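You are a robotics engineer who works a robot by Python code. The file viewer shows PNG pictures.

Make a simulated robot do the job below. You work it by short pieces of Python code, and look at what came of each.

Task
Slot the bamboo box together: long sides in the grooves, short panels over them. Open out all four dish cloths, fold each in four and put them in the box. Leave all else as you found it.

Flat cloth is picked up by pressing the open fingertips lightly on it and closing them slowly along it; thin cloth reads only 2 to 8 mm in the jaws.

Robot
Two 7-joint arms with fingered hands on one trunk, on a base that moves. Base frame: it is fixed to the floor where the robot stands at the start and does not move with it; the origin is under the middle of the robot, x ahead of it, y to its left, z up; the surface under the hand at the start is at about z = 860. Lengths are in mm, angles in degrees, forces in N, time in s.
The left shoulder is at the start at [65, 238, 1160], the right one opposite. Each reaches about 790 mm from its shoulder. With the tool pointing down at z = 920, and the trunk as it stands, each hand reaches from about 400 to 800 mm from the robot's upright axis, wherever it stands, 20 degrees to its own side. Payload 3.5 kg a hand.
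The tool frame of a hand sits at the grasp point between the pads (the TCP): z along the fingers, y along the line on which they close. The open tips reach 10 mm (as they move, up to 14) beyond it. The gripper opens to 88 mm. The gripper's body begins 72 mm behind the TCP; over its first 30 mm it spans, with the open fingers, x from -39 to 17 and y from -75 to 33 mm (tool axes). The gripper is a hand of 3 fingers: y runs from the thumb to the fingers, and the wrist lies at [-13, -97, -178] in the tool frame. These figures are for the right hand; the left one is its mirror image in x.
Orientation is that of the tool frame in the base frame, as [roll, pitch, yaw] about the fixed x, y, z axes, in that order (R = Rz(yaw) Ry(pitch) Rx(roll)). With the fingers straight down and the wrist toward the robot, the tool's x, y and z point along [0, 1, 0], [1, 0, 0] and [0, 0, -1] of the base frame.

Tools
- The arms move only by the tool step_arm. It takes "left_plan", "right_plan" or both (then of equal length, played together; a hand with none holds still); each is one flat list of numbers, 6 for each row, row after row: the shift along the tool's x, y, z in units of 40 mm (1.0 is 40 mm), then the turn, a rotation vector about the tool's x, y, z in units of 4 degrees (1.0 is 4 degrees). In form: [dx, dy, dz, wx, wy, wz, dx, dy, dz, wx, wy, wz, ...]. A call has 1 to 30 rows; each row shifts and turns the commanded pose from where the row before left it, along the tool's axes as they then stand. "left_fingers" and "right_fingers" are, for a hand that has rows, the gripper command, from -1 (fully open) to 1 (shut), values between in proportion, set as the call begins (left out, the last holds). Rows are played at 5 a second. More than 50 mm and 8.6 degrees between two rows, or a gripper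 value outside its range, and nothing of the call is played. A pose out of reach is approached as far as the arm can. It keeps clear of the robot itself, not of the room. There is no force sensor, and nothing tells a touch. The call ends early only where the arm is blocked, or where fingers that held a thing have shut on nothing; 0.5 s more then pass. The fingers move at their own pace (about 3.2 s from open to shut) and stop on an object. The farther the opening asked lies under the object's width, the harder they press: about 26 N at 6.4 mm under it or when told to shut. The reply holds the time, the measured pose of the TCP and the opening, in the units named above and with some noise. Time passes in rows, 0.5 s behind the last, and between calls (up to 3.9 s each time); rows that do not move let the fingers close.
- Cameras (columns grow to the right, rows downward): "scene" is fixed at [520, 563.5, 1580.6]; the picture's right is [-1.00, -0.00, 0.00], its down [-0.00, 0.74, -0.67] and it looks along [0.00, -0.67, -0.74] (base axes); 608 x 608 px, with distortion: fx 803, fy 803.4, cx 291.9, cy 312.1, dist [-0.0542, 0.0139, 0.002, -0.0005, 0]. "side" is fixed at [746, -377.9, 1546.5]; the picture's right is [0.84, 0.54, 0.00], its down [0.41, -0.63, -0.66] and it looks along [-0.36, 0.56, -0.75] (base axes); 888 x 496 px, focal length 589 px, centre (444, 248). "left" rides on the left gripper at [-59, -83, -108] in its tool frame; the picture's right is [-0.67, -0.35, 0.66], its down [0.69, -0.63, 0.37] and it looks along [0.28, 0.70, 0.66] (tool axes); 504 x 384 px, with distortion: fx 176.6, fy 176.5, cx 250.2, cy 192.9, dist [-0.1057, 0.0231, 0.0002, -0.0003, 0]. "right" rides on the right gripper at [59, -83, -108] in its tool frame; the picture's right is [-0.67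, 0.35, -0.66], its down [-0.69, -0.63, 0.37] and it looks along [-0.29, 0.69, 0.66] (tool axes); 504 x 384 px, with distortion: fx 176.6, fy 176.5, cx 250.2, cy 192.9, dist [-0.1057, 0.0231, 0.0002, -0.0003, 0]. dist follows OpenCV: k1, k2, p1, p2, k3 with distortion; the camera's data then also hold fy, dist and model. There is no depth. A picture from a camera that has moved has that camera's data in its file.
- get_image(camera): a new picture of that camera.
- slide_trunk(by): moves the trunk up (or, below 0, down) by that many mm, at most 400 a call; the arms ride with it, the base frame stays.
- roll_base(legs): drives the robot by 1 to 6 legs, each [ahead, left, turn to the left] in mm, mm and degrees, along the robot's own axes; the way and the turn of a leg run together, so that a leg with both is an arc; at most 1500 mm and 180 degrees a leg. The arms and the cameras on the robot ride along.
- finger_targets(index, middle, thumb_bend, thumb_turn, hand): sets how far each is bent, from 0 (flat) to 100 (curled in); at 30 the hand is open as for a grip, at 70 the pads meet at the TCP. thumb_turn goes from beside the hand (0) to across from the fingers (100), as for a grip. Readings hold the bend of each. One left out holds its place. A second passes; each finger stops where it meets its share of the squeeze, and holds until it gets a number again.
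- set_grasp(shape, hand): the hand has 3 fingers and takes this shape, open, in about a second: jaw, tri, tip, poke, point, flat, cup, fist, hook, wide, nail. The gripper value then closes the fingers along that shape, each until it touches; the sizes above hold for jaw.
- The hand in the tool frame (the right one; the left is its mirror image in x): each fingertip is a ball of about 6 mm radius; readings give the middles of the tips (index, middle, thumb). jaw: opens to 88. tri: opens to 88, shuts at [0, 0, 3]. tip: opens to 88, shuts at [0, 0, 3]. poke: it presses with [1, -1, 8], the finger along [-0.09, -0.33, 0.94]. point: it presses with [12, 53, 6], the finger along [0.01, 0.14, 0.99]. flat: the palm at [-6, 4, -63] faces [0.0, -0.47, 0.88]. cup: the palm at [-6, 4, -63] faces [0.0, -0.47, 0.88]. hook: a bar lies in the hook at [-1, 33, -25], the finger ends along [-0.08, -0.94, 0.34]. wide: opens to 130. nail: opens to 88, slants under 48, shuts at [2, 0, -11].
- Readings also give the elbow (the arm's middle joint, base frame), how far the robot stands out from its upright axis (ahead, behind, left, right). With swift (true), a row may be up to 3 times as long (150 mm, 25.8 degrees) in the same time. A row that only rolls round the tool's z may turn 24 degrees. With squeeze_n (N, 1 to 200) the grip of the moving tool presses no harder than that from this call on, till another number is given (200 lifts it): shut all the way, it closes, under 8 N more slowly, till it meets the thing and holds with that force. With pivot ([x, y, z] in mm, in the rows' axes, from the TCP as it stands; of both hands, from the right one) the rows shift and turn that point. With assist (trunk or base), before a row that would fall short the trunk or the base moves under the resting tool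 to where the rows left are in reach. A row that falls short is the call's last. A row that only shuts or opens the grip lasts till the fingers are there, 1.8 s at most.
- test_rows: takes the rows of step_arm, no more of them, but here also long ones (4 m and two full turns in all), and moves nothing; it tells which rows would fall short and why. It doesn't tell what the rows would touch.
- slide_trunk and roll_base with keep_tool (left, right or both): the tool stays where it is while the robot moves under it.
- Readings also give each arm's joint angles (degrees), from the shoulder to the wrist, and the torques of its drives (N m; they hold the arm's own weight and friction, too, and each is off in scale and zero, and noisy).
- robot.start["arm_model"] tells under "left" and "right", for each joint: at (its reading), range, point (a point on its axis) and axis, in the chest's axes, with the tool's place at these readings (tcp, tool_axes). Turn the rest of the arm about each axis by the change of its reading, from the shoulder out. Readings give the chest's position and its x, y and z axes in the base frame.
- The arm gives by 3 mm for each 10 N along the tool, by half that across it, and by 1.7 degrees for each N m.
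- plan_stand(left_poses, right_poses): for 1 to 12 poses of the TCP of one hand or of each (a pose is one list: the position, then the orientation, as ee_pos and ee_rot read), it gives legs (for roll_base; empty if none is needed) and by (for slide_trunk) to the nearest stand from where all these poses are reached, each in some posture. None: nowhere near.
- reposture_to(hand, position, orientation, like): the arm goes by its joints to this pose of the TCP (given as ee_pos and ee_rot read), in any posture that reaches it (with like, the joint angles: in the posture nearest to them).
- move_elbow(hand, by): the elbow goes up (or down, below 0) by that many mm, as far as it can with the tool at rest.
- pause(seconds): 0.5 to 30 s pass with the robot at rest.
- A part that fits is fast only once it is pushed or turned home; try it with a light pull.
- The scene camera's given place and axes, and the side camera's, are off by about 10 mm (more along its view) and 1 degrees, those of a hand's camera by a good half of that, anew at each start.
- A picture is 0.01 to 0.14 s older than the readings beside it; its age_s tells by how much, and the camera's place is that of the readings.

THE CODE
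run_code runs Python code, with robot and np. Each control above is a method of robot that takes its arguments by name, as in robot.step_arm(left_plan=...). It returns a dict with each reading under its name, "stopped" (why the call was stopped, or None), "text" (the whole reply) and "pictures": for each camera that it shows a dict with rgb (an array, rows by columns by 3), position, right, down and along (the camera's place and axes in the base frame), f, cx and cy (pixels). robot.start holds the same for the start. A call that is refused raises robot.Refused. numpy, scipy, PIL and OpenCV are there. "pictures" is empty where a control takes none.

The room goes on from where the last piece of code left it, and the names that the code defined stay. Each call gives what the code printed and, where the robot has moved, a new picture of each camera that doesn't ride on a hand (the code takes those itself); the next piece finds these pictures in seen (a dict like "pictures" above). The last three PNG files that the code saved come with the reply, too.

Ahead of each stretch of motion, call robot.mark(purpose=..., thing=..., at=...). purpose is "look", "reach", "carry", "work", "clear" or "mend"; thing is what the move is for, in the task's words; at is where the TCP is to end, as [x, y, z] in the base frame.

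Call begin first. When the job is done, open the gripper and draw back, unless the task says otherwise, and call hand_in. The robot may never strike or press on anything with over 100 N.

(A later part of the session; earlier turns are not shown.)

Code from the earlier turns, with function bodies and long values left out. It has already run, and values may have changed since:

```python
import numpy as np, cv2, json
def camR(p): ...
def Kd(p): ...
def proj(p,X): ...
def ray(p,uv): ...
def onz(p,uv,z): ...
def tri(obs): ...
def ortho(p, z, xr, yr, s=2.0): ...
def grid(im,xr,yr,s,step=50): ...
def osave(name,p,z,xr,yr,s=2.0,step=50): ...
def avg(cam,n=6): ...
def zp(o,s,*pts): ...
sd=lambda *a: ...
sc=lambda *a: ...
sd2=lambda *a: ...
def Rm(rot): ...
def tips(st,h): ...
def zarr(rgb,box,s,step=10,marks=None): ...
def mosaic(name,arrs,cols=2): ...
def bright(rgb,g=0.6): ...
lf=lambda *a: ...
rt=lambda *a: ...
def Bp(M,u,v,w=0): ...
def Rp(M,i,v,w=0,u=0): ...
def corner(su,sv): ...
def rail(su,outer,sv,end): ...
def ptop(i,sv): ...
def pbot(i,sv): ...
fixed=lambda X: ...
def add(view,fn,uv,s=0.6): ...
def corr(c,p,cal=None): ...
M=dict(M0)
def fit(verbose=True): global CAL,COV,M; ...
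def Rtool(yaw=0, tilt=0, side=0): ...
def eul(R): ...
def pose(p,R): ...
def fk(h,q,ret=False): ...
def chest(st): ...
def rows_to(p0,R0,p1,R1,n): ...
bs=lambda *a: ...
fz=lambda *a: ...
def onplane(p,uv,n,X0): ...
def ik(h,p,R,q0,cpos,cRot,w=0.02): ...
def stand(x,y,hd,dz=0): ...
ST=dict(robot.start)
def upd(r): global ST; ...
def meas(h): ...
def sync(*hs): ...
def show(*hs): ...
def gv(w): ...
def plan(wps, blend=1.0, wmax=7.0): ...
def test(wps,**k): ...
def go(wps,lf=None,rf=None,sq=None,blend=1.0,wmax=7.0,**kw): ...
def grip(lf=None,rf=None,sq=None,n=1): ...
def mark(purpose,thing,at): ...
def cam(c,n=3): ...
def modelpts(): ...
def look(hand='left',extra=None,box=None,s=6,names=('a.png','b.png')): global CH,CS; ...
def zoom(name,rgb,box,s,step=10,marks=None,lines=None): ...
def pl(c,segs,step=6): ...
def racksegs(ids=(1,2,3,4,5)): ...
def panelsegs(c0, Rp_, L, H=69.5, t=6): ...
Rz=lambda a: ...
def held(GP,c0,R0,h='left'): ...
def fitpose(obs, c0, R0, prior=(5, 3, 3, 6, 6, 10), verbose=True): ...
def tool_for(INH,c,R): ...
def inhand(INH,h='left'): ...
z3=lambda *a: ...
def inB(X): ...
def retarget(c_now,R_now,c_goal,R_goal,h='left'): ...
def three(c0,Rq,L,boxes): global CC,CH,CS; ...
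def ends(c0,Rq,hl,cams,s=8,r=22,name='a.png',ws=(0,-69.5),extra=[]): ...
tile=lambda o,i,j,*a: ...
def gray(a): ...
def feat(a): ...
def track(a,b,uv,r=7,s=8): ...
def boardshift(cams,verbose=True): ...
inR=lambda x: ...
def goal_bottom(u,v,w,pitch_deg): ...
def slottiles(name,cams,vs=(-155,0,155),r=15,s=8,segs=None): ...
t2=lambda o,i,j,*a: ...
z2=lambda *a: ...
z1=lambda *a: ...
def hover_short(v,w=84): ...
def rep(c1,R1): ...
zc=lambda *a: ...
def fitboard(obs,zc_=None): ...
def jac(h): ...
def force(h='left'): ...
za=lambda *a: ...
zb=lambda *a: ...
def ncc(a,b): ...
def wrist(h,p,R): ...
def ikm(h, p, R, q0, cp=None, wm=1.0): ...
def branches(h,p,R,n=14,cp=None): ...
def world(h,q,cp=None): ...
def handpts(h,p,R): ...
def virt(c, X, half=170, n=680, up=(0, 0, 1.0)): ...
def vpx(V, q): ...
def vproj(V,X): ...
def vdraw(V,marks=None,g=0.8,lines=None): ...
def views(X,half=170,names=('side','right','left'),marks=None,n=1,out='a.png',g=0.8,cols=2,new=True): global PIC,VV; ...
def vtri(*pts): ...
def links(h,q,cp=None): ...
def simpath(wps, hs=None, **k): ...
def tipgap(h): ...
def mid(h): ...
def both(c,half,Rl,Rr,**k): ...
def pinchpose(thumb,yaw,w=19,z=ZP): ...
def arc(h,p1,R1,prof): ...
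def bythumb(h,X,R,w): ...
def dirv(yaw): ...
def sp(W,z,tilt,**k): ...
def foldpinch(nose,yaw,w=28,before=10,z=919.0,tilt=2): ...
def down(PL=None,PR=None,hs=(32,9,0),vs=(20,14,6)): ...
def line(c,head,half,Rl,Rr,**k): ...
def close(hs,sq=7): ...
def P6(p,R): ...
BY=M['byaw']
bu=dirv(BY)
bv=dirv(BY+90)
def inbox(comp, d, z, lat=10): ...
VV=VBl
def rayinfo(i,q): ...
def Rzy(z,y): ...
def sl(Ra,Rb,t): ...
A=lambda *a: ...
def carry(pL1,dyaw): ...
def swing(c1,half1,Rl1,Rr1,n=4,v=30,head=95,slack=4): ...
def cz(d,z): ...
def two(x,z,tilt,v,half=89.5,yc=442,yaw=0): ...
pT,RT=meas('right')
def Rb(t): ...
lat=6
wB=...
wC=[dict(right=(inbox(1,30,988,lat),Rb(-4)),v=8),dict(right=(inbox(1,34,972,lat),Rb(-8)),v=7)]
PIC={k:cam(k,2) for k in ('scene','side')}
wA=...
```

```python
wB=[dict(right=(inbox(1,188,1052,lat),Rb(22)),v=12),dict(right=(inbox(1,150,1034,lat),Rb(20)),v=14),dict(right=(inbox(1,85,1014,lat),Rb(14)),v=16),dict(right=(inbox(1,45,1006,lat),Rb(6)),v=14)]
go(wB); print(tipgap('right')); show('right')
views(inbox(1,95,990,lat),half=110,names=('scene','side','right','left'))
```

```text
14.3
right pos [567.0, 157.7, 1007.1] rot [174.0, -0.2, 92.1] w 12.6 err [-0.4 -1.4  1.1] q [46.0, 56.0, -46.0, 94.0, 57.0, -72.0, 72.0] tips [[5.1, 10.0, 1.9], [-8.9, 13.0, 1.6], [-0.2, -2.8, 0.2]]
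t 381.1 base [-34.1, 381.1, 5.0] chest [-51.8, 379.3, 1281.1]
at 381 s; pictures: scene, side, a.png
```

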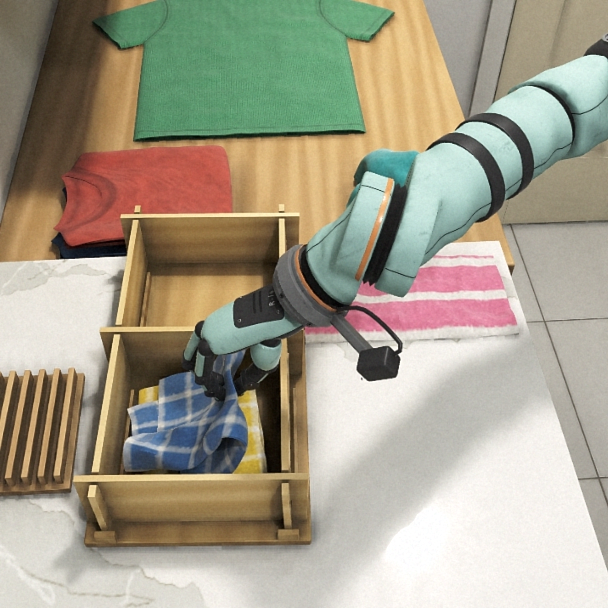

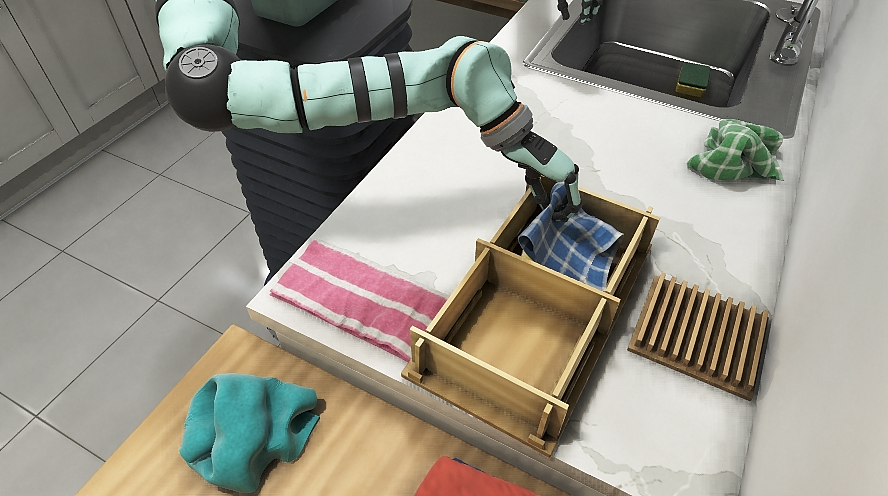

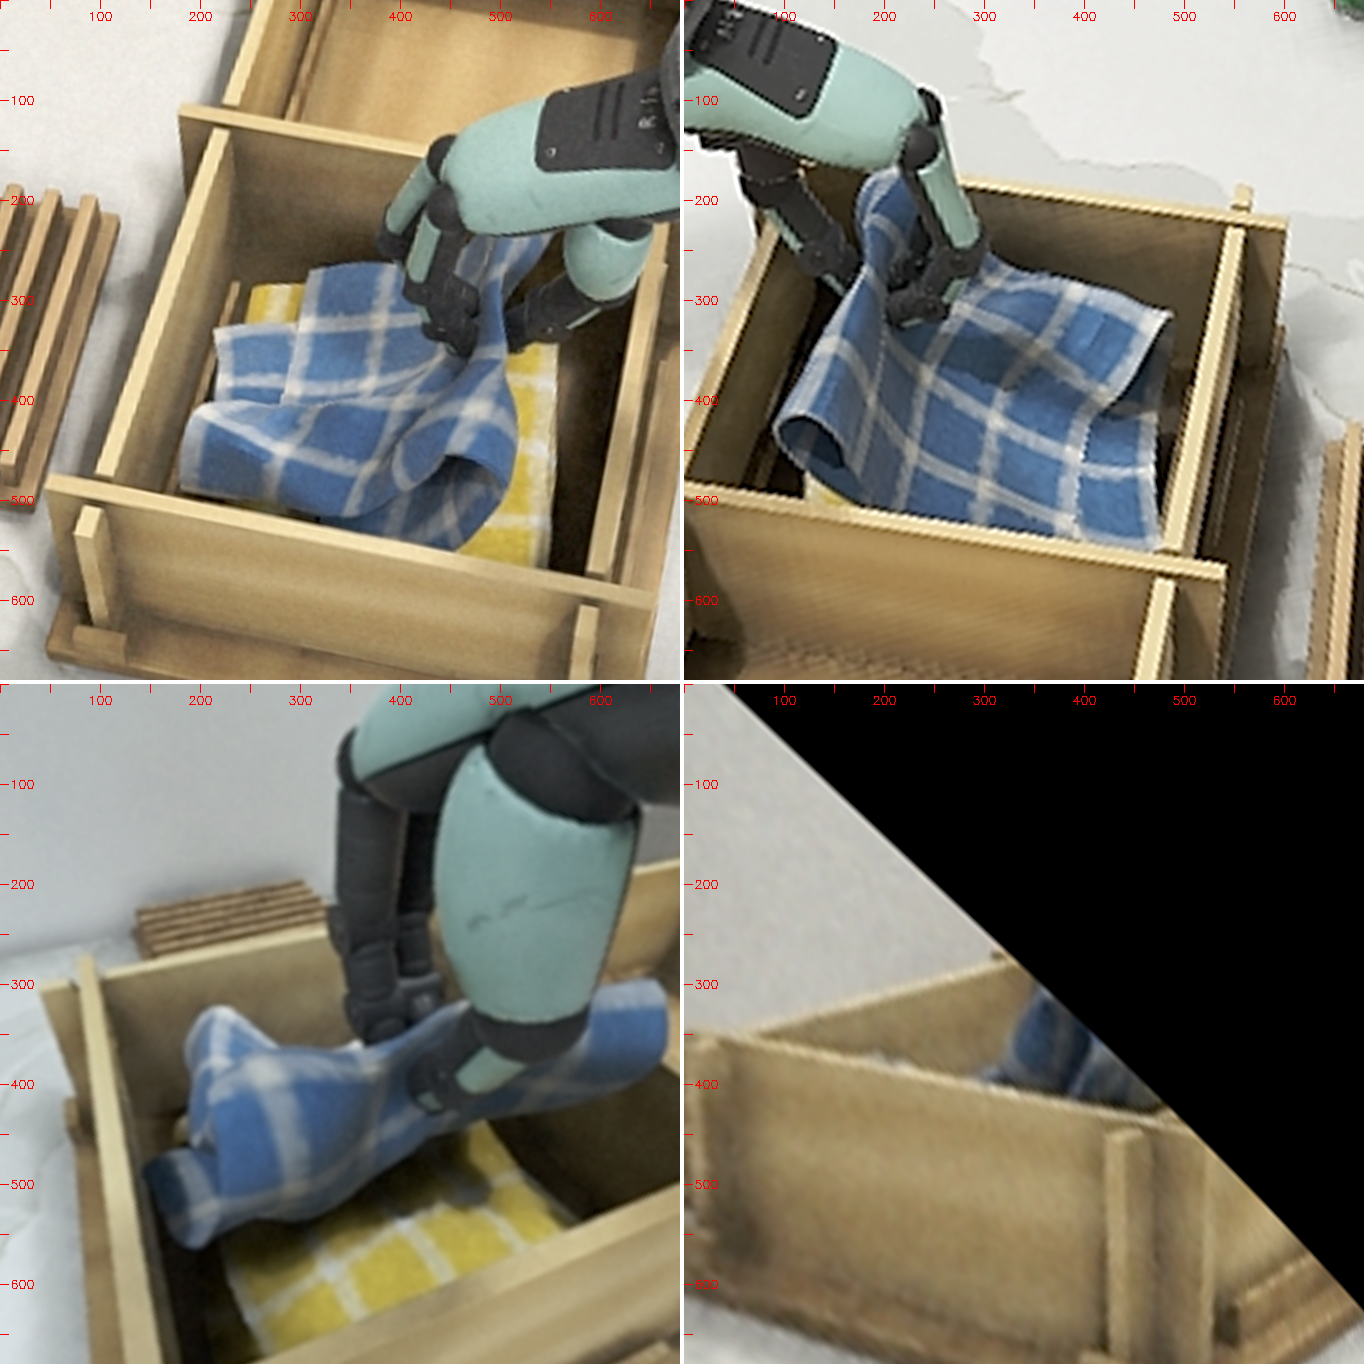

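```python
def boxc(X): 
    v=np.array(X)-np.array([M['bx'],M['by'],0]); return np.round([v@bu+74.7,v@bv-78,v[2]],0)
for q in ((190,562),(150,490),(215,470),(220,325)):
    p,uv=vpx(VV[2],q); print(q,[boxc(onz(p,np.array(uv),z)).tolist() for z in (935,950,965,980)])
for nm,pts in dict(wing=[(0,(200,405)),(1,(488,313)),(2,(220,325))],hem=[(0,(216,330)),(1,(475,548))],loopR=[(0,(545,240)),(1,(110,415))],tube=[(0,(182,485)),(1,(475,400))]).items():
    X,e=vtri(*pts); print(nm,boxc(X),e)
views(inbox(1,80,970,50),half=55,names=('scene','side','right'),n=3)
```

```text
(190, 562) [[73.0, 67.0, 935.0], [62.0, 67.0, 950.0], [51.0, 67.0, 965.0], [41.0, 67.0, 980.0]]
(150, 490) [[107.0, 75.0, 935.0], [93.0, 74.0, 950.0], [80.0, 73.0, 965.0], [66.0, 72.0, 980.0]]
(215, 470) [[107.0, 51.0, 935.0], [93.0, 52.0, 950.0], [80.0, 54.0, 965.0], [66.0, 55.0, 980.0]]
(220, 325) [[199.0, 27.0, 935.0], [177.0, 30.0, 950.0], [155.0, 34.0, 965.0], [133.0, 37.0, 980.0]]
wing [136.  36. 980.] [[-2.1, 2.3], [-2.3, 0.1], [1.4, -0.5]]
hem [147. -26. 935.] [[0.6, -0.1], [0.4, 0.1]]
loopR [ 35. -45. 996.] [[2.5, -0.6], [1.8, 0.6]]
tube [139.  39. 936.] [[3.4, -0.5], [2.2, 0.4]]
at 381 s; pictures: a.png
```

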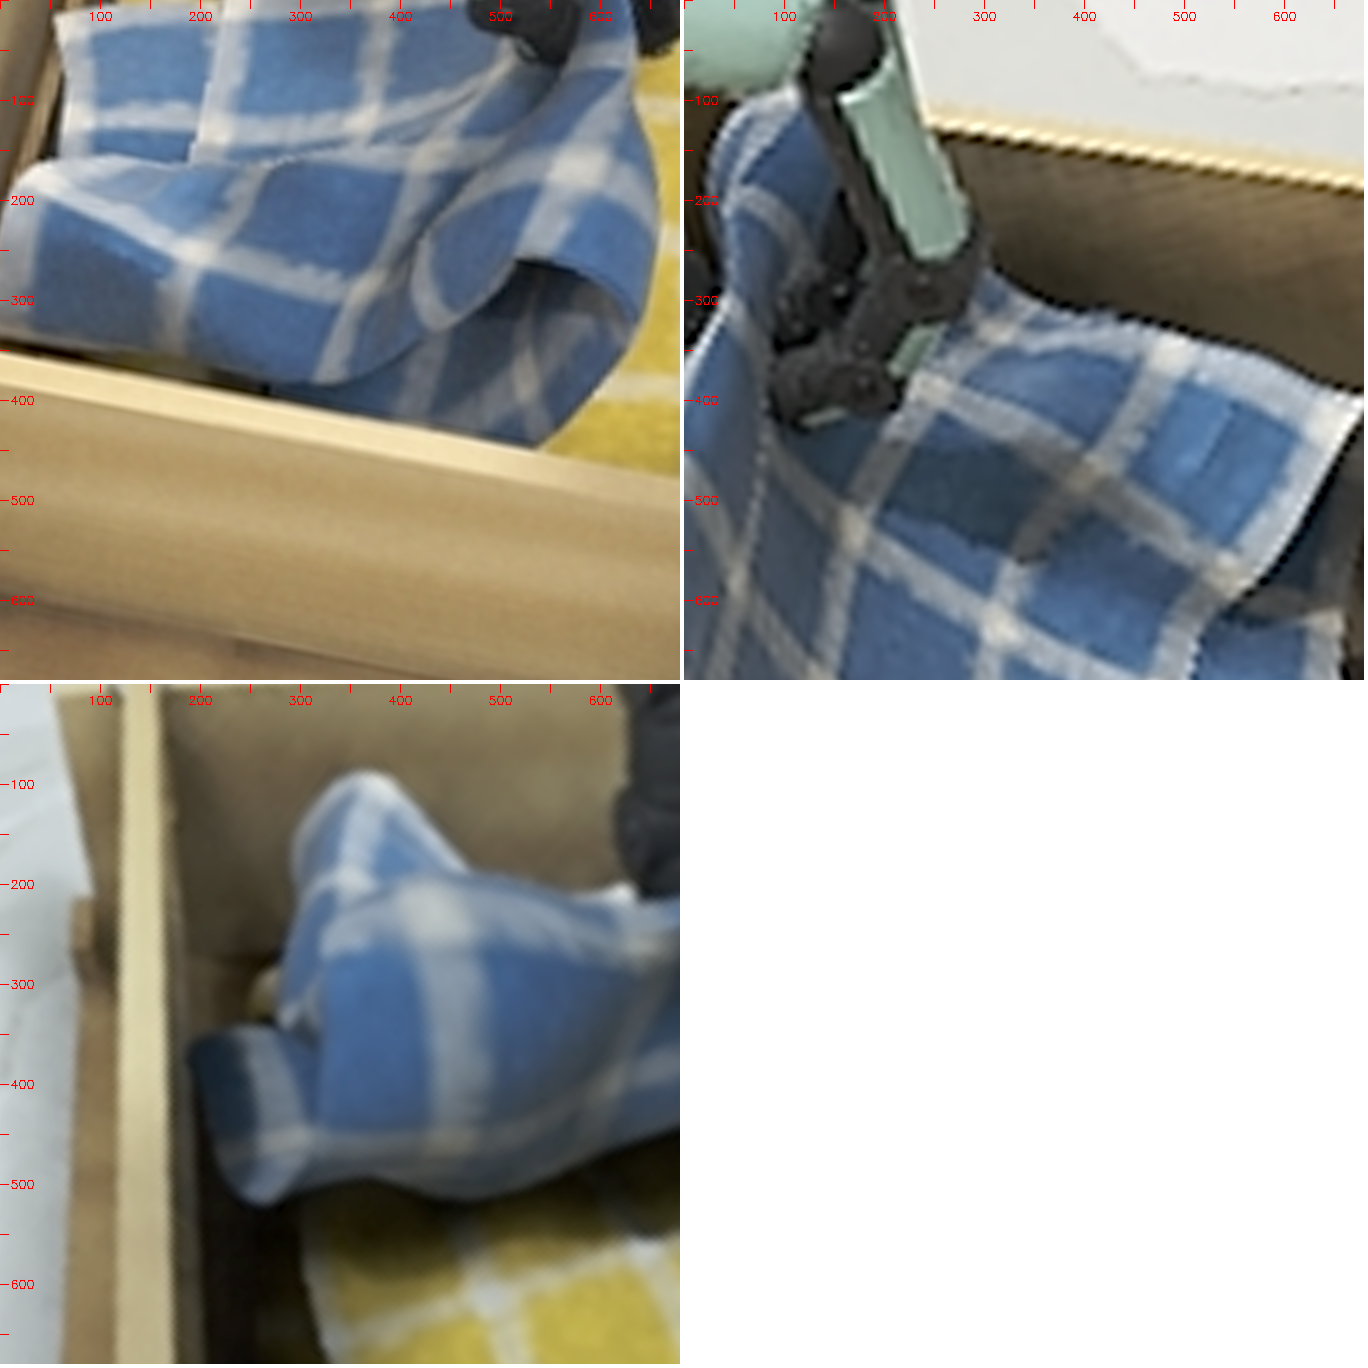

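```python
wC=[dict(right=(inbox(1,26,994,-3),Rb(-3)),v=9),dict(right=(inbox(1,31,978,-6),Rb(-8)),v=7),dict(right=(inbox(1,38,966,-6),Rb(-10)),v=6)]
go(wC); show('right')
mark('clear','blue dish cloth',inbox(1,55,1030,-6))
go([dict(right=(inbox(1,39,967,-6),Rb(-10)),v=0.4)],rf=gv(17)); print(ST['right_fingertips'])
go([dict(right=(inbox(1,40,1000,-6),Rb(-8)),v=9),dict(right=(inbox(1,50,1035,-6),Rb(0)),v=14)])
show('right')
views(inbox(1,80,960,0),half=100,names=('scene','side','right'),n=2)
```

```text
right pos [560.8, 146.1, 966.7] rot [-170.1, -0.1, 92.2] w 12.6 err [-0.1 -0.8  0.7] q [52.0, 52.0, -50.0, 79.0, 75.0, -77.0, 61.0] tips [[5.1, 10.0, 1.9], [-8.9, 13.0, 1.6], [-0.2, -2.8, 0.2]]
t 383.5 base [-34.1, 381.1, 5.0] chest [-51.5, 379.5, 1282.0]
[[4.5, 15.1, 3.4], [-8.8, 14.8, 3.2], [0.2, -16.1, 2.0]]
right pos [573.0, 145.7, 1036.2] rot [179.7, 0.0, 92.2] w 18.1 err [ 0.2 -1.6  1.2] q [52.0, 57.0, -47.0, 90.0, 70.0, -77.0, 67.0] tips [[4.5, 15.1, 3.4], [-8.8, 14.8, 3.2], [0.2, -16.1, 2.0]]
t 387.1 base [-34.1, 381.1, 5.0] chest [-51.8, 379.4, 1282.0]
at 387 s; pictures: scene, side, a.png
```

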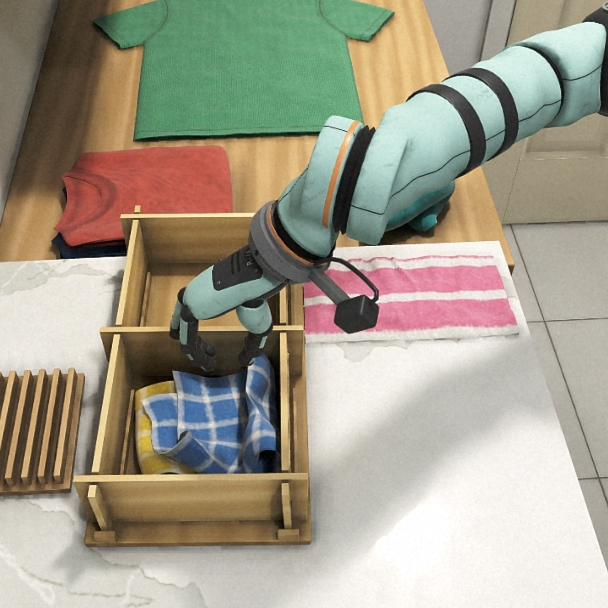

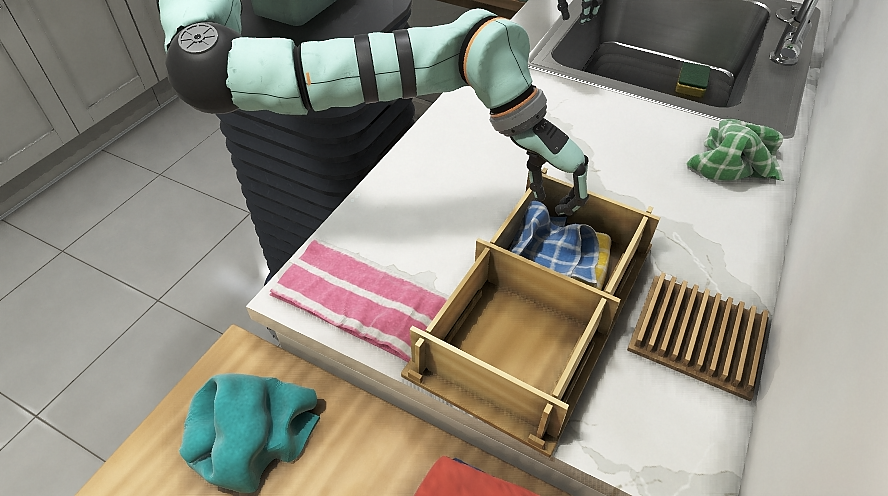

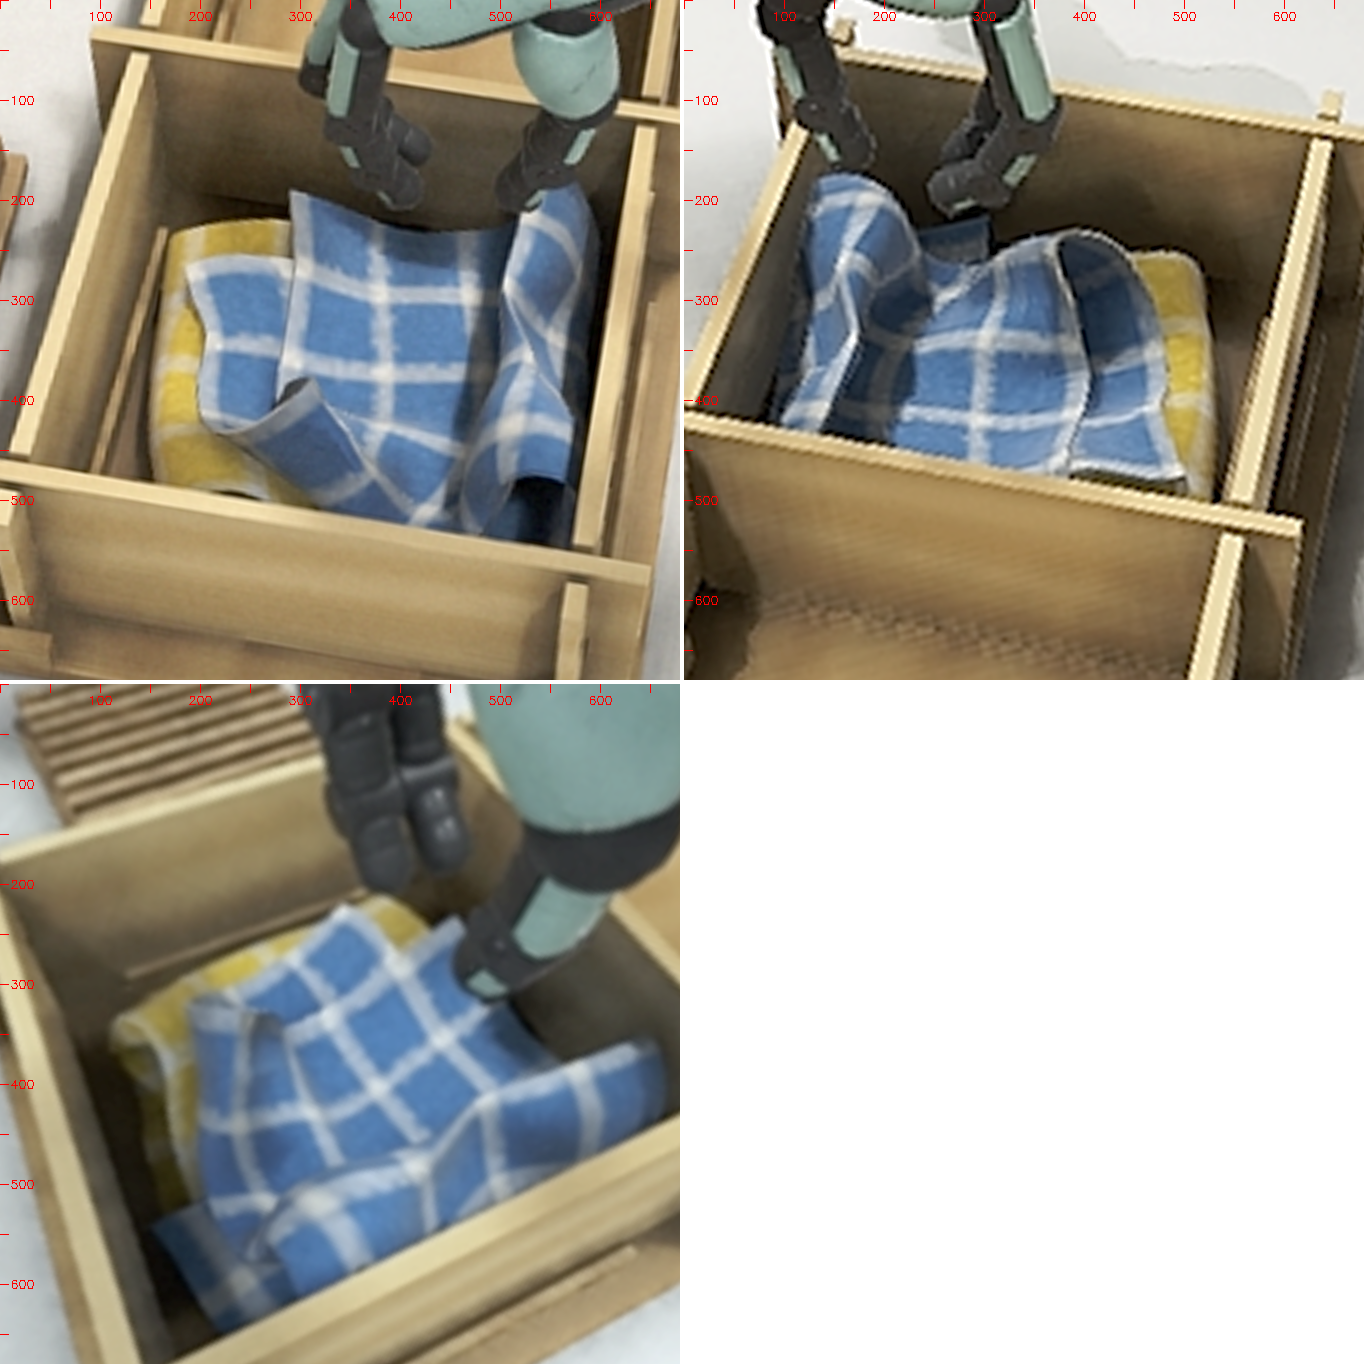

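```python
for nm,pts in dict(outer_hem=[(0,(291,191)),(2,(458,237))],inner_hem=[(0,(187,268)),(1,(503,478)),(2,(347,222))],wingtop=[(0,(313,378)),(1,(378,243)),(2,(278,332))],wing_out=[(0,(225,432)),(1,(445,255)),(2,(192,318))],loopR=[(0,(560,185)),(2,(640,358))],loopL=[(0,(535,478)),(1,(160,175))],lowcorner=[(1,(303,218)),(2,(152,540))],yl=[(0,(168,238)),(2,(385,212))]).items():
    X,e=vtri(*pts); print(nm,boxc(X),e)
PIC={k:cam(k,4) for k in ('scene','side','right')}
def boxortho(p,comp,z,s=3.6,m=94):
    ds=np.arange(m,-m,-1/s); ls=np.arange(m,-m,-1/s); L_,D_=np.meshgrid(ls,ds)
    c=np.array([M['bx'],M['by'],z])+bv*78*comp
    W=c+D_[...,None]*bu+L_[...,None]*bv
    uv=proj(p,W).astype(np.float32); im=np.ascontiguousarray(bright(cv2.remap(p['rgb'],uv[...,0],uv[...,1],cv2.INTER_CUBIC),0.75))
    for t in (-74.7,-50,-25,0,25,50,74.7):
        k=int((m-t)*s); cv2.line(im,(k,0),(k,12),(255,0,0),1); cv2.putText(im,str(int(t)),(k+2,24),0,0.4,(255,0,0),1)
    for d in (0,25,50,75,100,125,149):
        k=int((m-(d-74.7))*s); cv2.line(im,(0,k),(12,k),(255,0,0),1); cv2.putText(im,str(d),(14,k+4),0,0.4,(255,0,0),1)
    return im
mosaic('a.png',[boxortho(PIC[k],1,942) for k in ('scene','side','right')])
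```

```text
outer_hem [106. -57. 952.] [[0.0, 0.1], [0.1, 0.0]]
inner_hem [134. -29. 944.] [[-1.0, -0.6], [-0.5, -0.1], [-0.5, 0.0]]
wingtop [ 83.  22. 976.] [[0.1, -2.0], [-2.7, 1.4], [-0.9, -4.2]]
wing_out [105.  38. 963.] [[1.7, -1.1], [0.6, 0.6], [-0.5, -0.8]]
loopR [ 24. -49. 991.] [[-0.5, -3.8], [-3.4, -1.0]]
loopL [ 15.  43. 973.] [[1.6, -0.4], [1.0, 0.3]]
lowcorner [ 54.  69. 940.] [[1.0, -0.3], [-0.2, 1.3]]
yl [145. -50. 929.] [[-0.3, -1.3], [-0.8, -0.1]]
at 387 s; pictures: a.png
```

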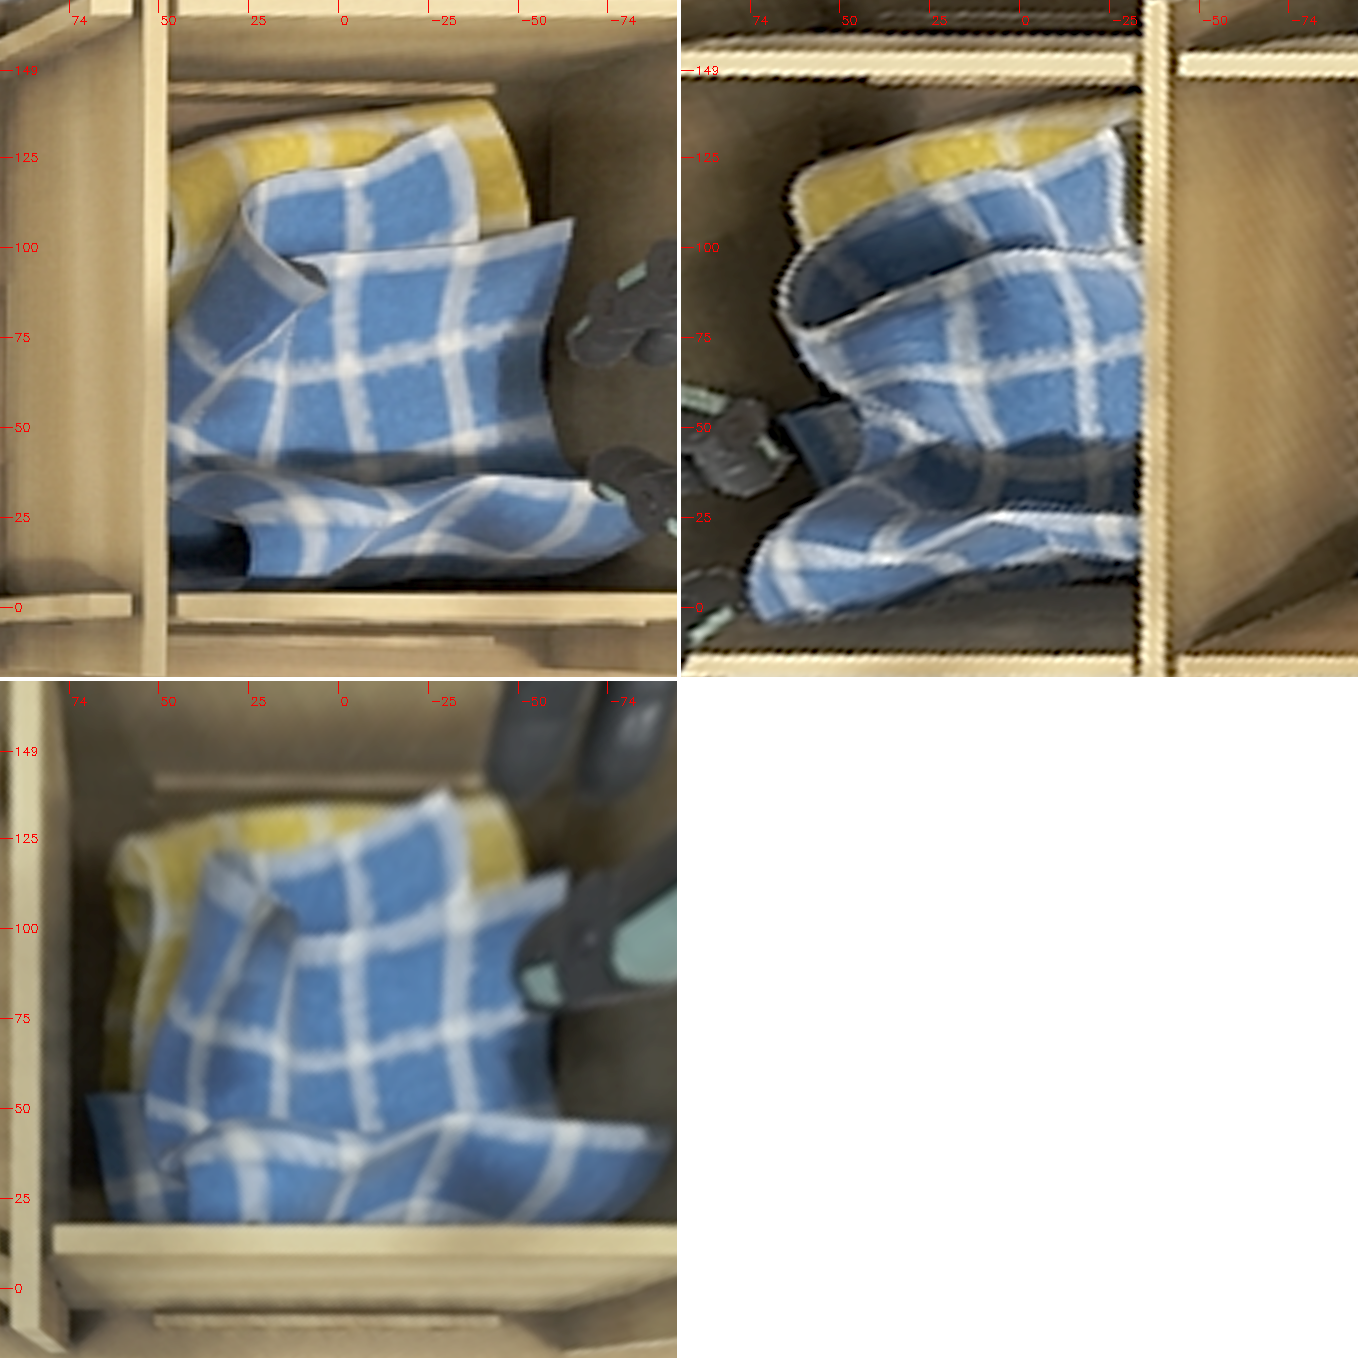

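```python
for nm,pts in dict(c1=[(0,(515,432)),(1,(157,215)),(2,(318,520))],c2=[(0,(528,355)),(1,(160,280)),(2,(420,480))],c3=[(0,(505,290)),(1,(170,335)),(2,(485,420))],c4=[(0,(515,482)),(2,(305,610))],c5=[(0,(470,500)),(2,(255,570))],t1=[(0,(380,372)),(1,(297,345)),(2,(380,405))],t2=[(0,(465,372)),(1,(215,345))]).items():
    X,e=vtri(*pts); print(nm,boxc(X),e)
views(inbox(1,25,965,20),half=55,names=('scene','side','right'),new=False)
```

```text
c1 [ 23.  29. 973.] [[1.4, -1.2], [4.6, -0.1], [-1.9, 5.3]]
c2 [ 26.   3. 971.] [[-1.2, 0.4], [0.6, -0.4], [-0.3, 2.0]]
c3 [ 34. -19. 971.] [[0.2, -0.3], [0.2, 0.1], [-0.3, 0.0]]
c4 [ 19.  39. 957.] [[4.3, 2.2], [4.3, -2.2]]
c5 [ 32.  47. 957.] [[2.8, 1.7], [2.9, -1.2]]
t1 [ 65.   0. 950.] [[3.0, -2.2], [-1.9, 1.5], [-0.3, -5.0]]
t2 [ 42.  -2. 951.] [[0.3, -0.1], [0.2, 0.1]]
at 387 s; pictures: a.png
```

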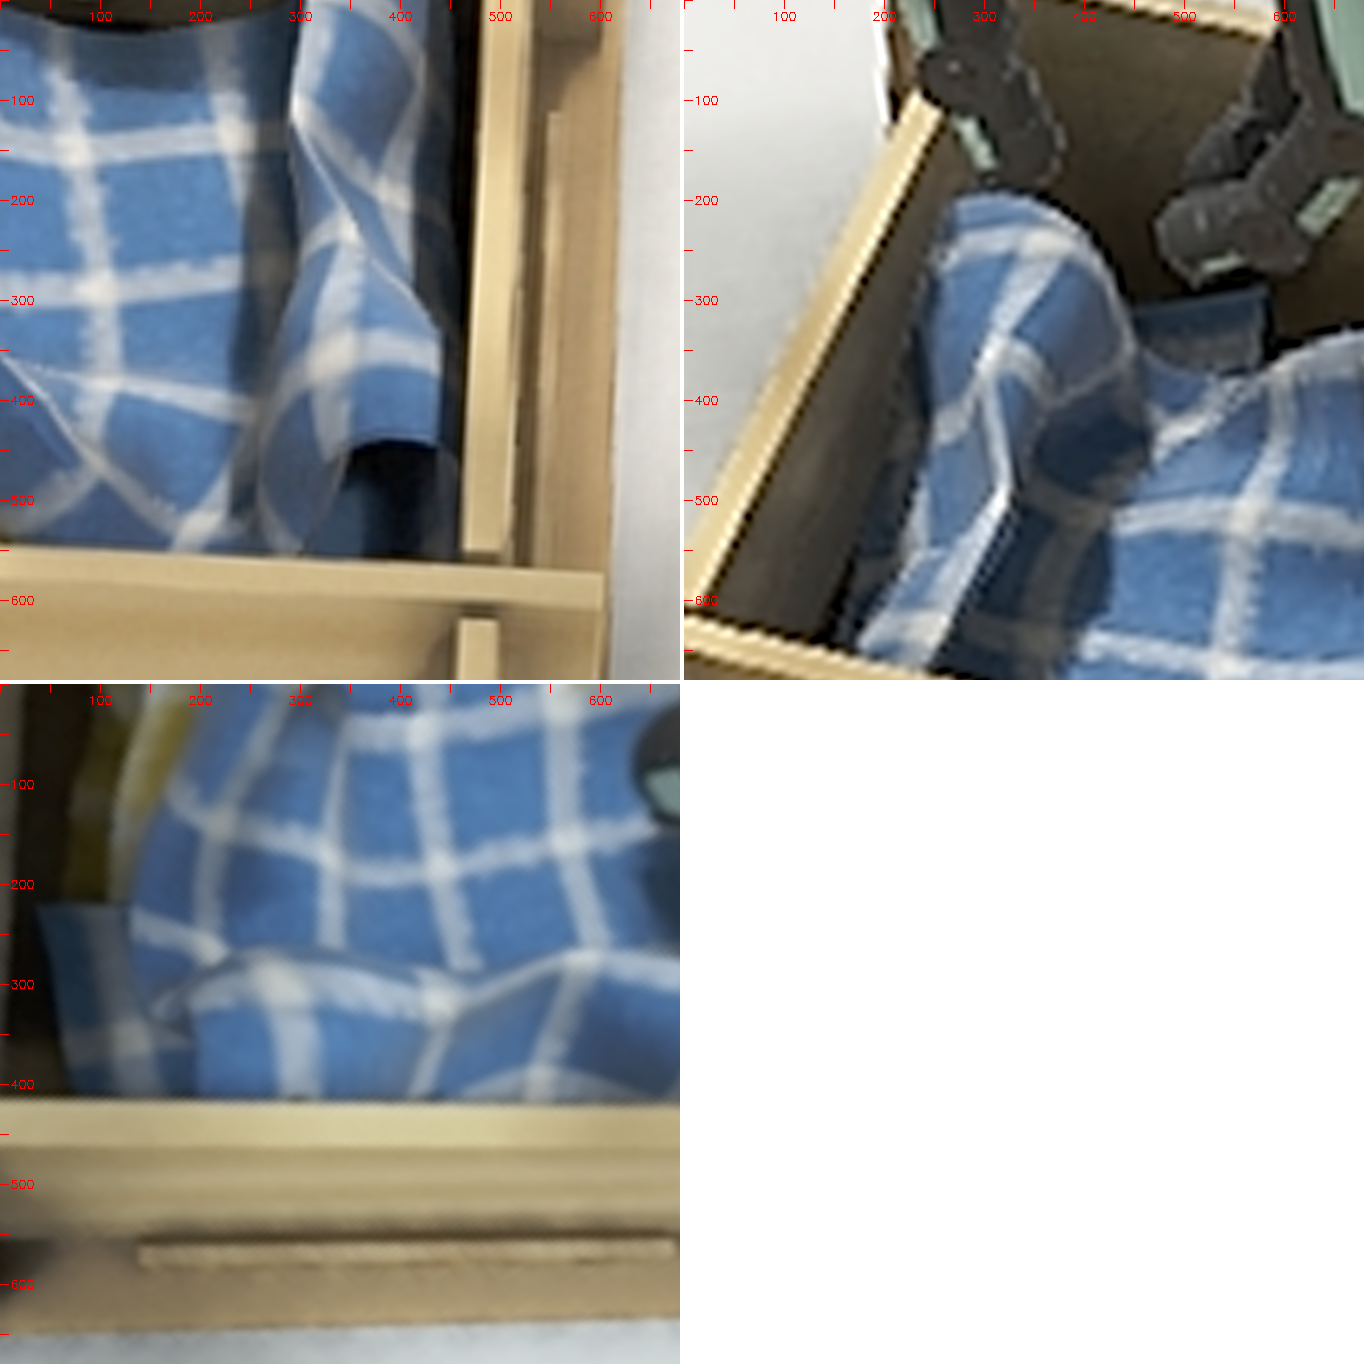

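```python
Pg=inbox(1,31,957,20)
wp=[dict(right=(inbox(1,33,1000,20),Rb(-28)),v=16),dict(right=(inbox(1,31,975,20),Rb(-30)),v=10),dict(right=(Pg,Rb(-30)),v=7)]
if test(wp):
    simpath(wp); mark('mend','blue dish cloth (lay again)',Pg)
    go(wp,rf=gv(26),sq=7); show('right'); print([boxc(t) for t in tips(ST,'right')])
    views(inbox(1,35,965,20),half=70,names=('scene','side','right'),n=2)
```

```text
11 rows: every row is in reach
right lowest elbow [ 294.   53. 1193.] min wrist z 1159.0 max err 0.0 end q [ 62.  38. -52.  53.  94. -95.  54.]
right pos [552.8, 171.7, 957.8] rot [-150.2, -0.1, 92.2] w 25.6 err [-0.1 -0.9  0.8] q [62.0, 40.0, -53.0, 56.0, 95.0, -94.0, 55.0] tips [[4.8, 19.1, 3.0], [-9.2, 19.2, 3.0], [0.4, -19.0, 1.2]]
t 389.5 base [-34.1, 381.1, 5.0] chest [-51.4, 379.7, 1282.0]
[array([ 46.,  24., 946.]), array([ 46.,  10., 946.]), array([ 14.,  19., 966.])]
at 390 s; pictures: scene, side, a.png
```

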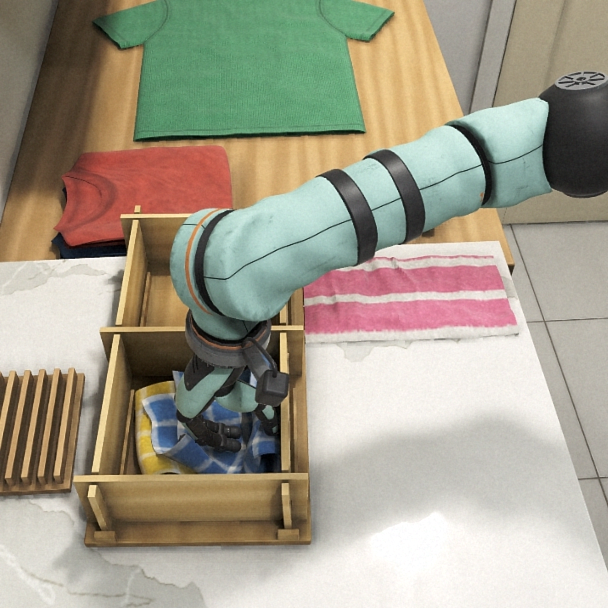

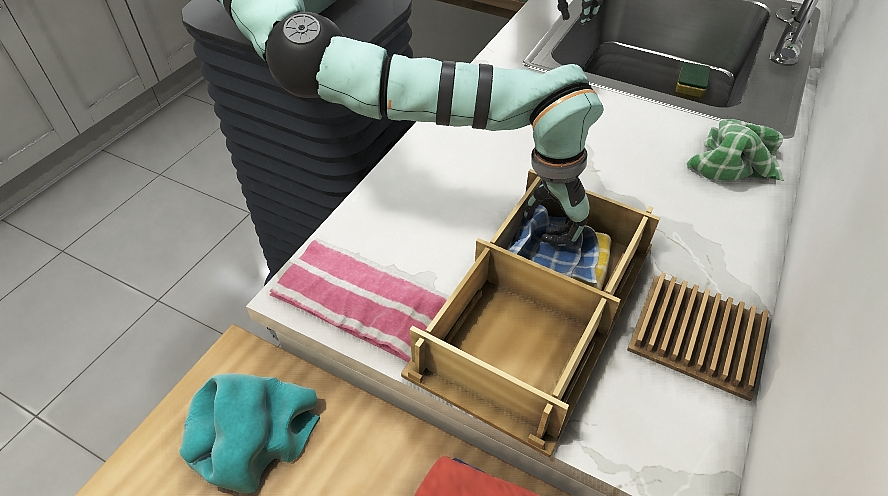

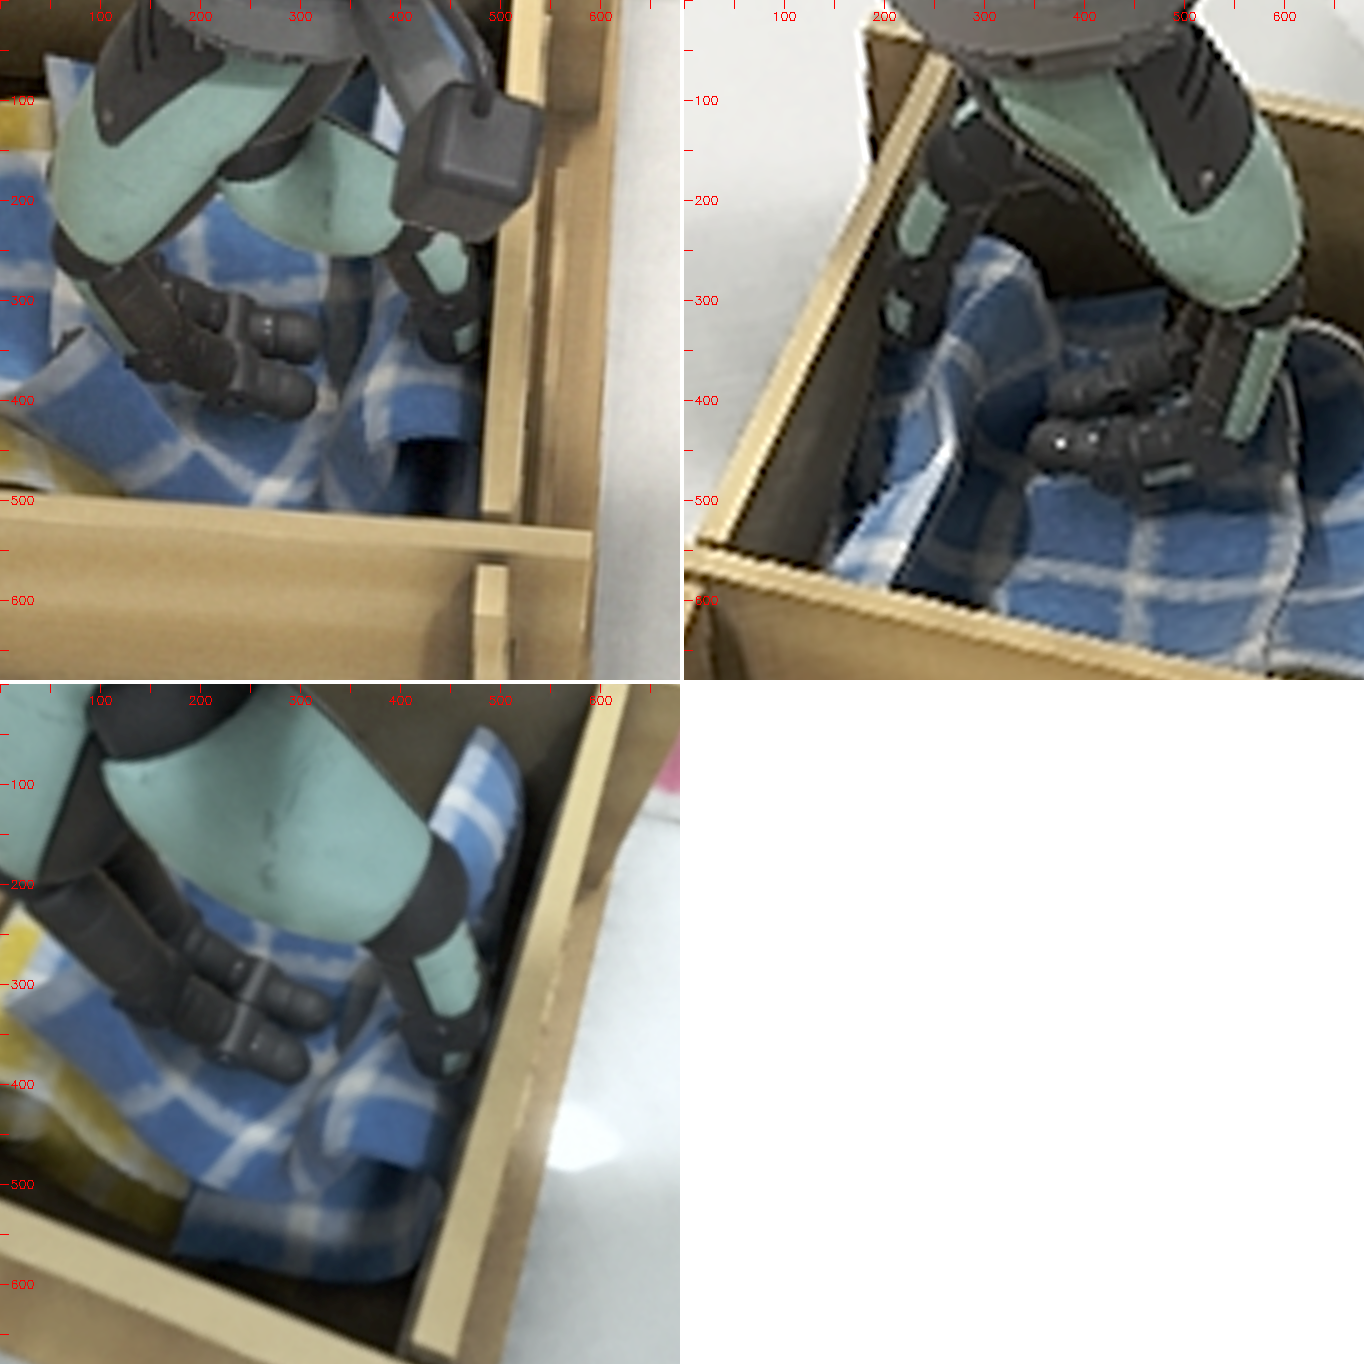

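```python
go([dict(right=(inbox(1,30.5,953,20),Rb(-30)),v=4)])
close(['right'],sq=7); print(ST['right_fingertips'])
go([dict(right=(inbox(1,40,975,19),Rb(-24)),v=8)],sq=10); print(tipgap('right'))
views(inbox(1,55,965,10),half=85,names=('scene','side','right'),n=1)
```

```text
gap [13.1] 392.5
[[5.8, 3.3, 4.1], [-9.4, 3.9, 5.4], [-1.0, -9.5, 3.4]]
11.6
at 394 s; pictures: scene, side, a.png
```

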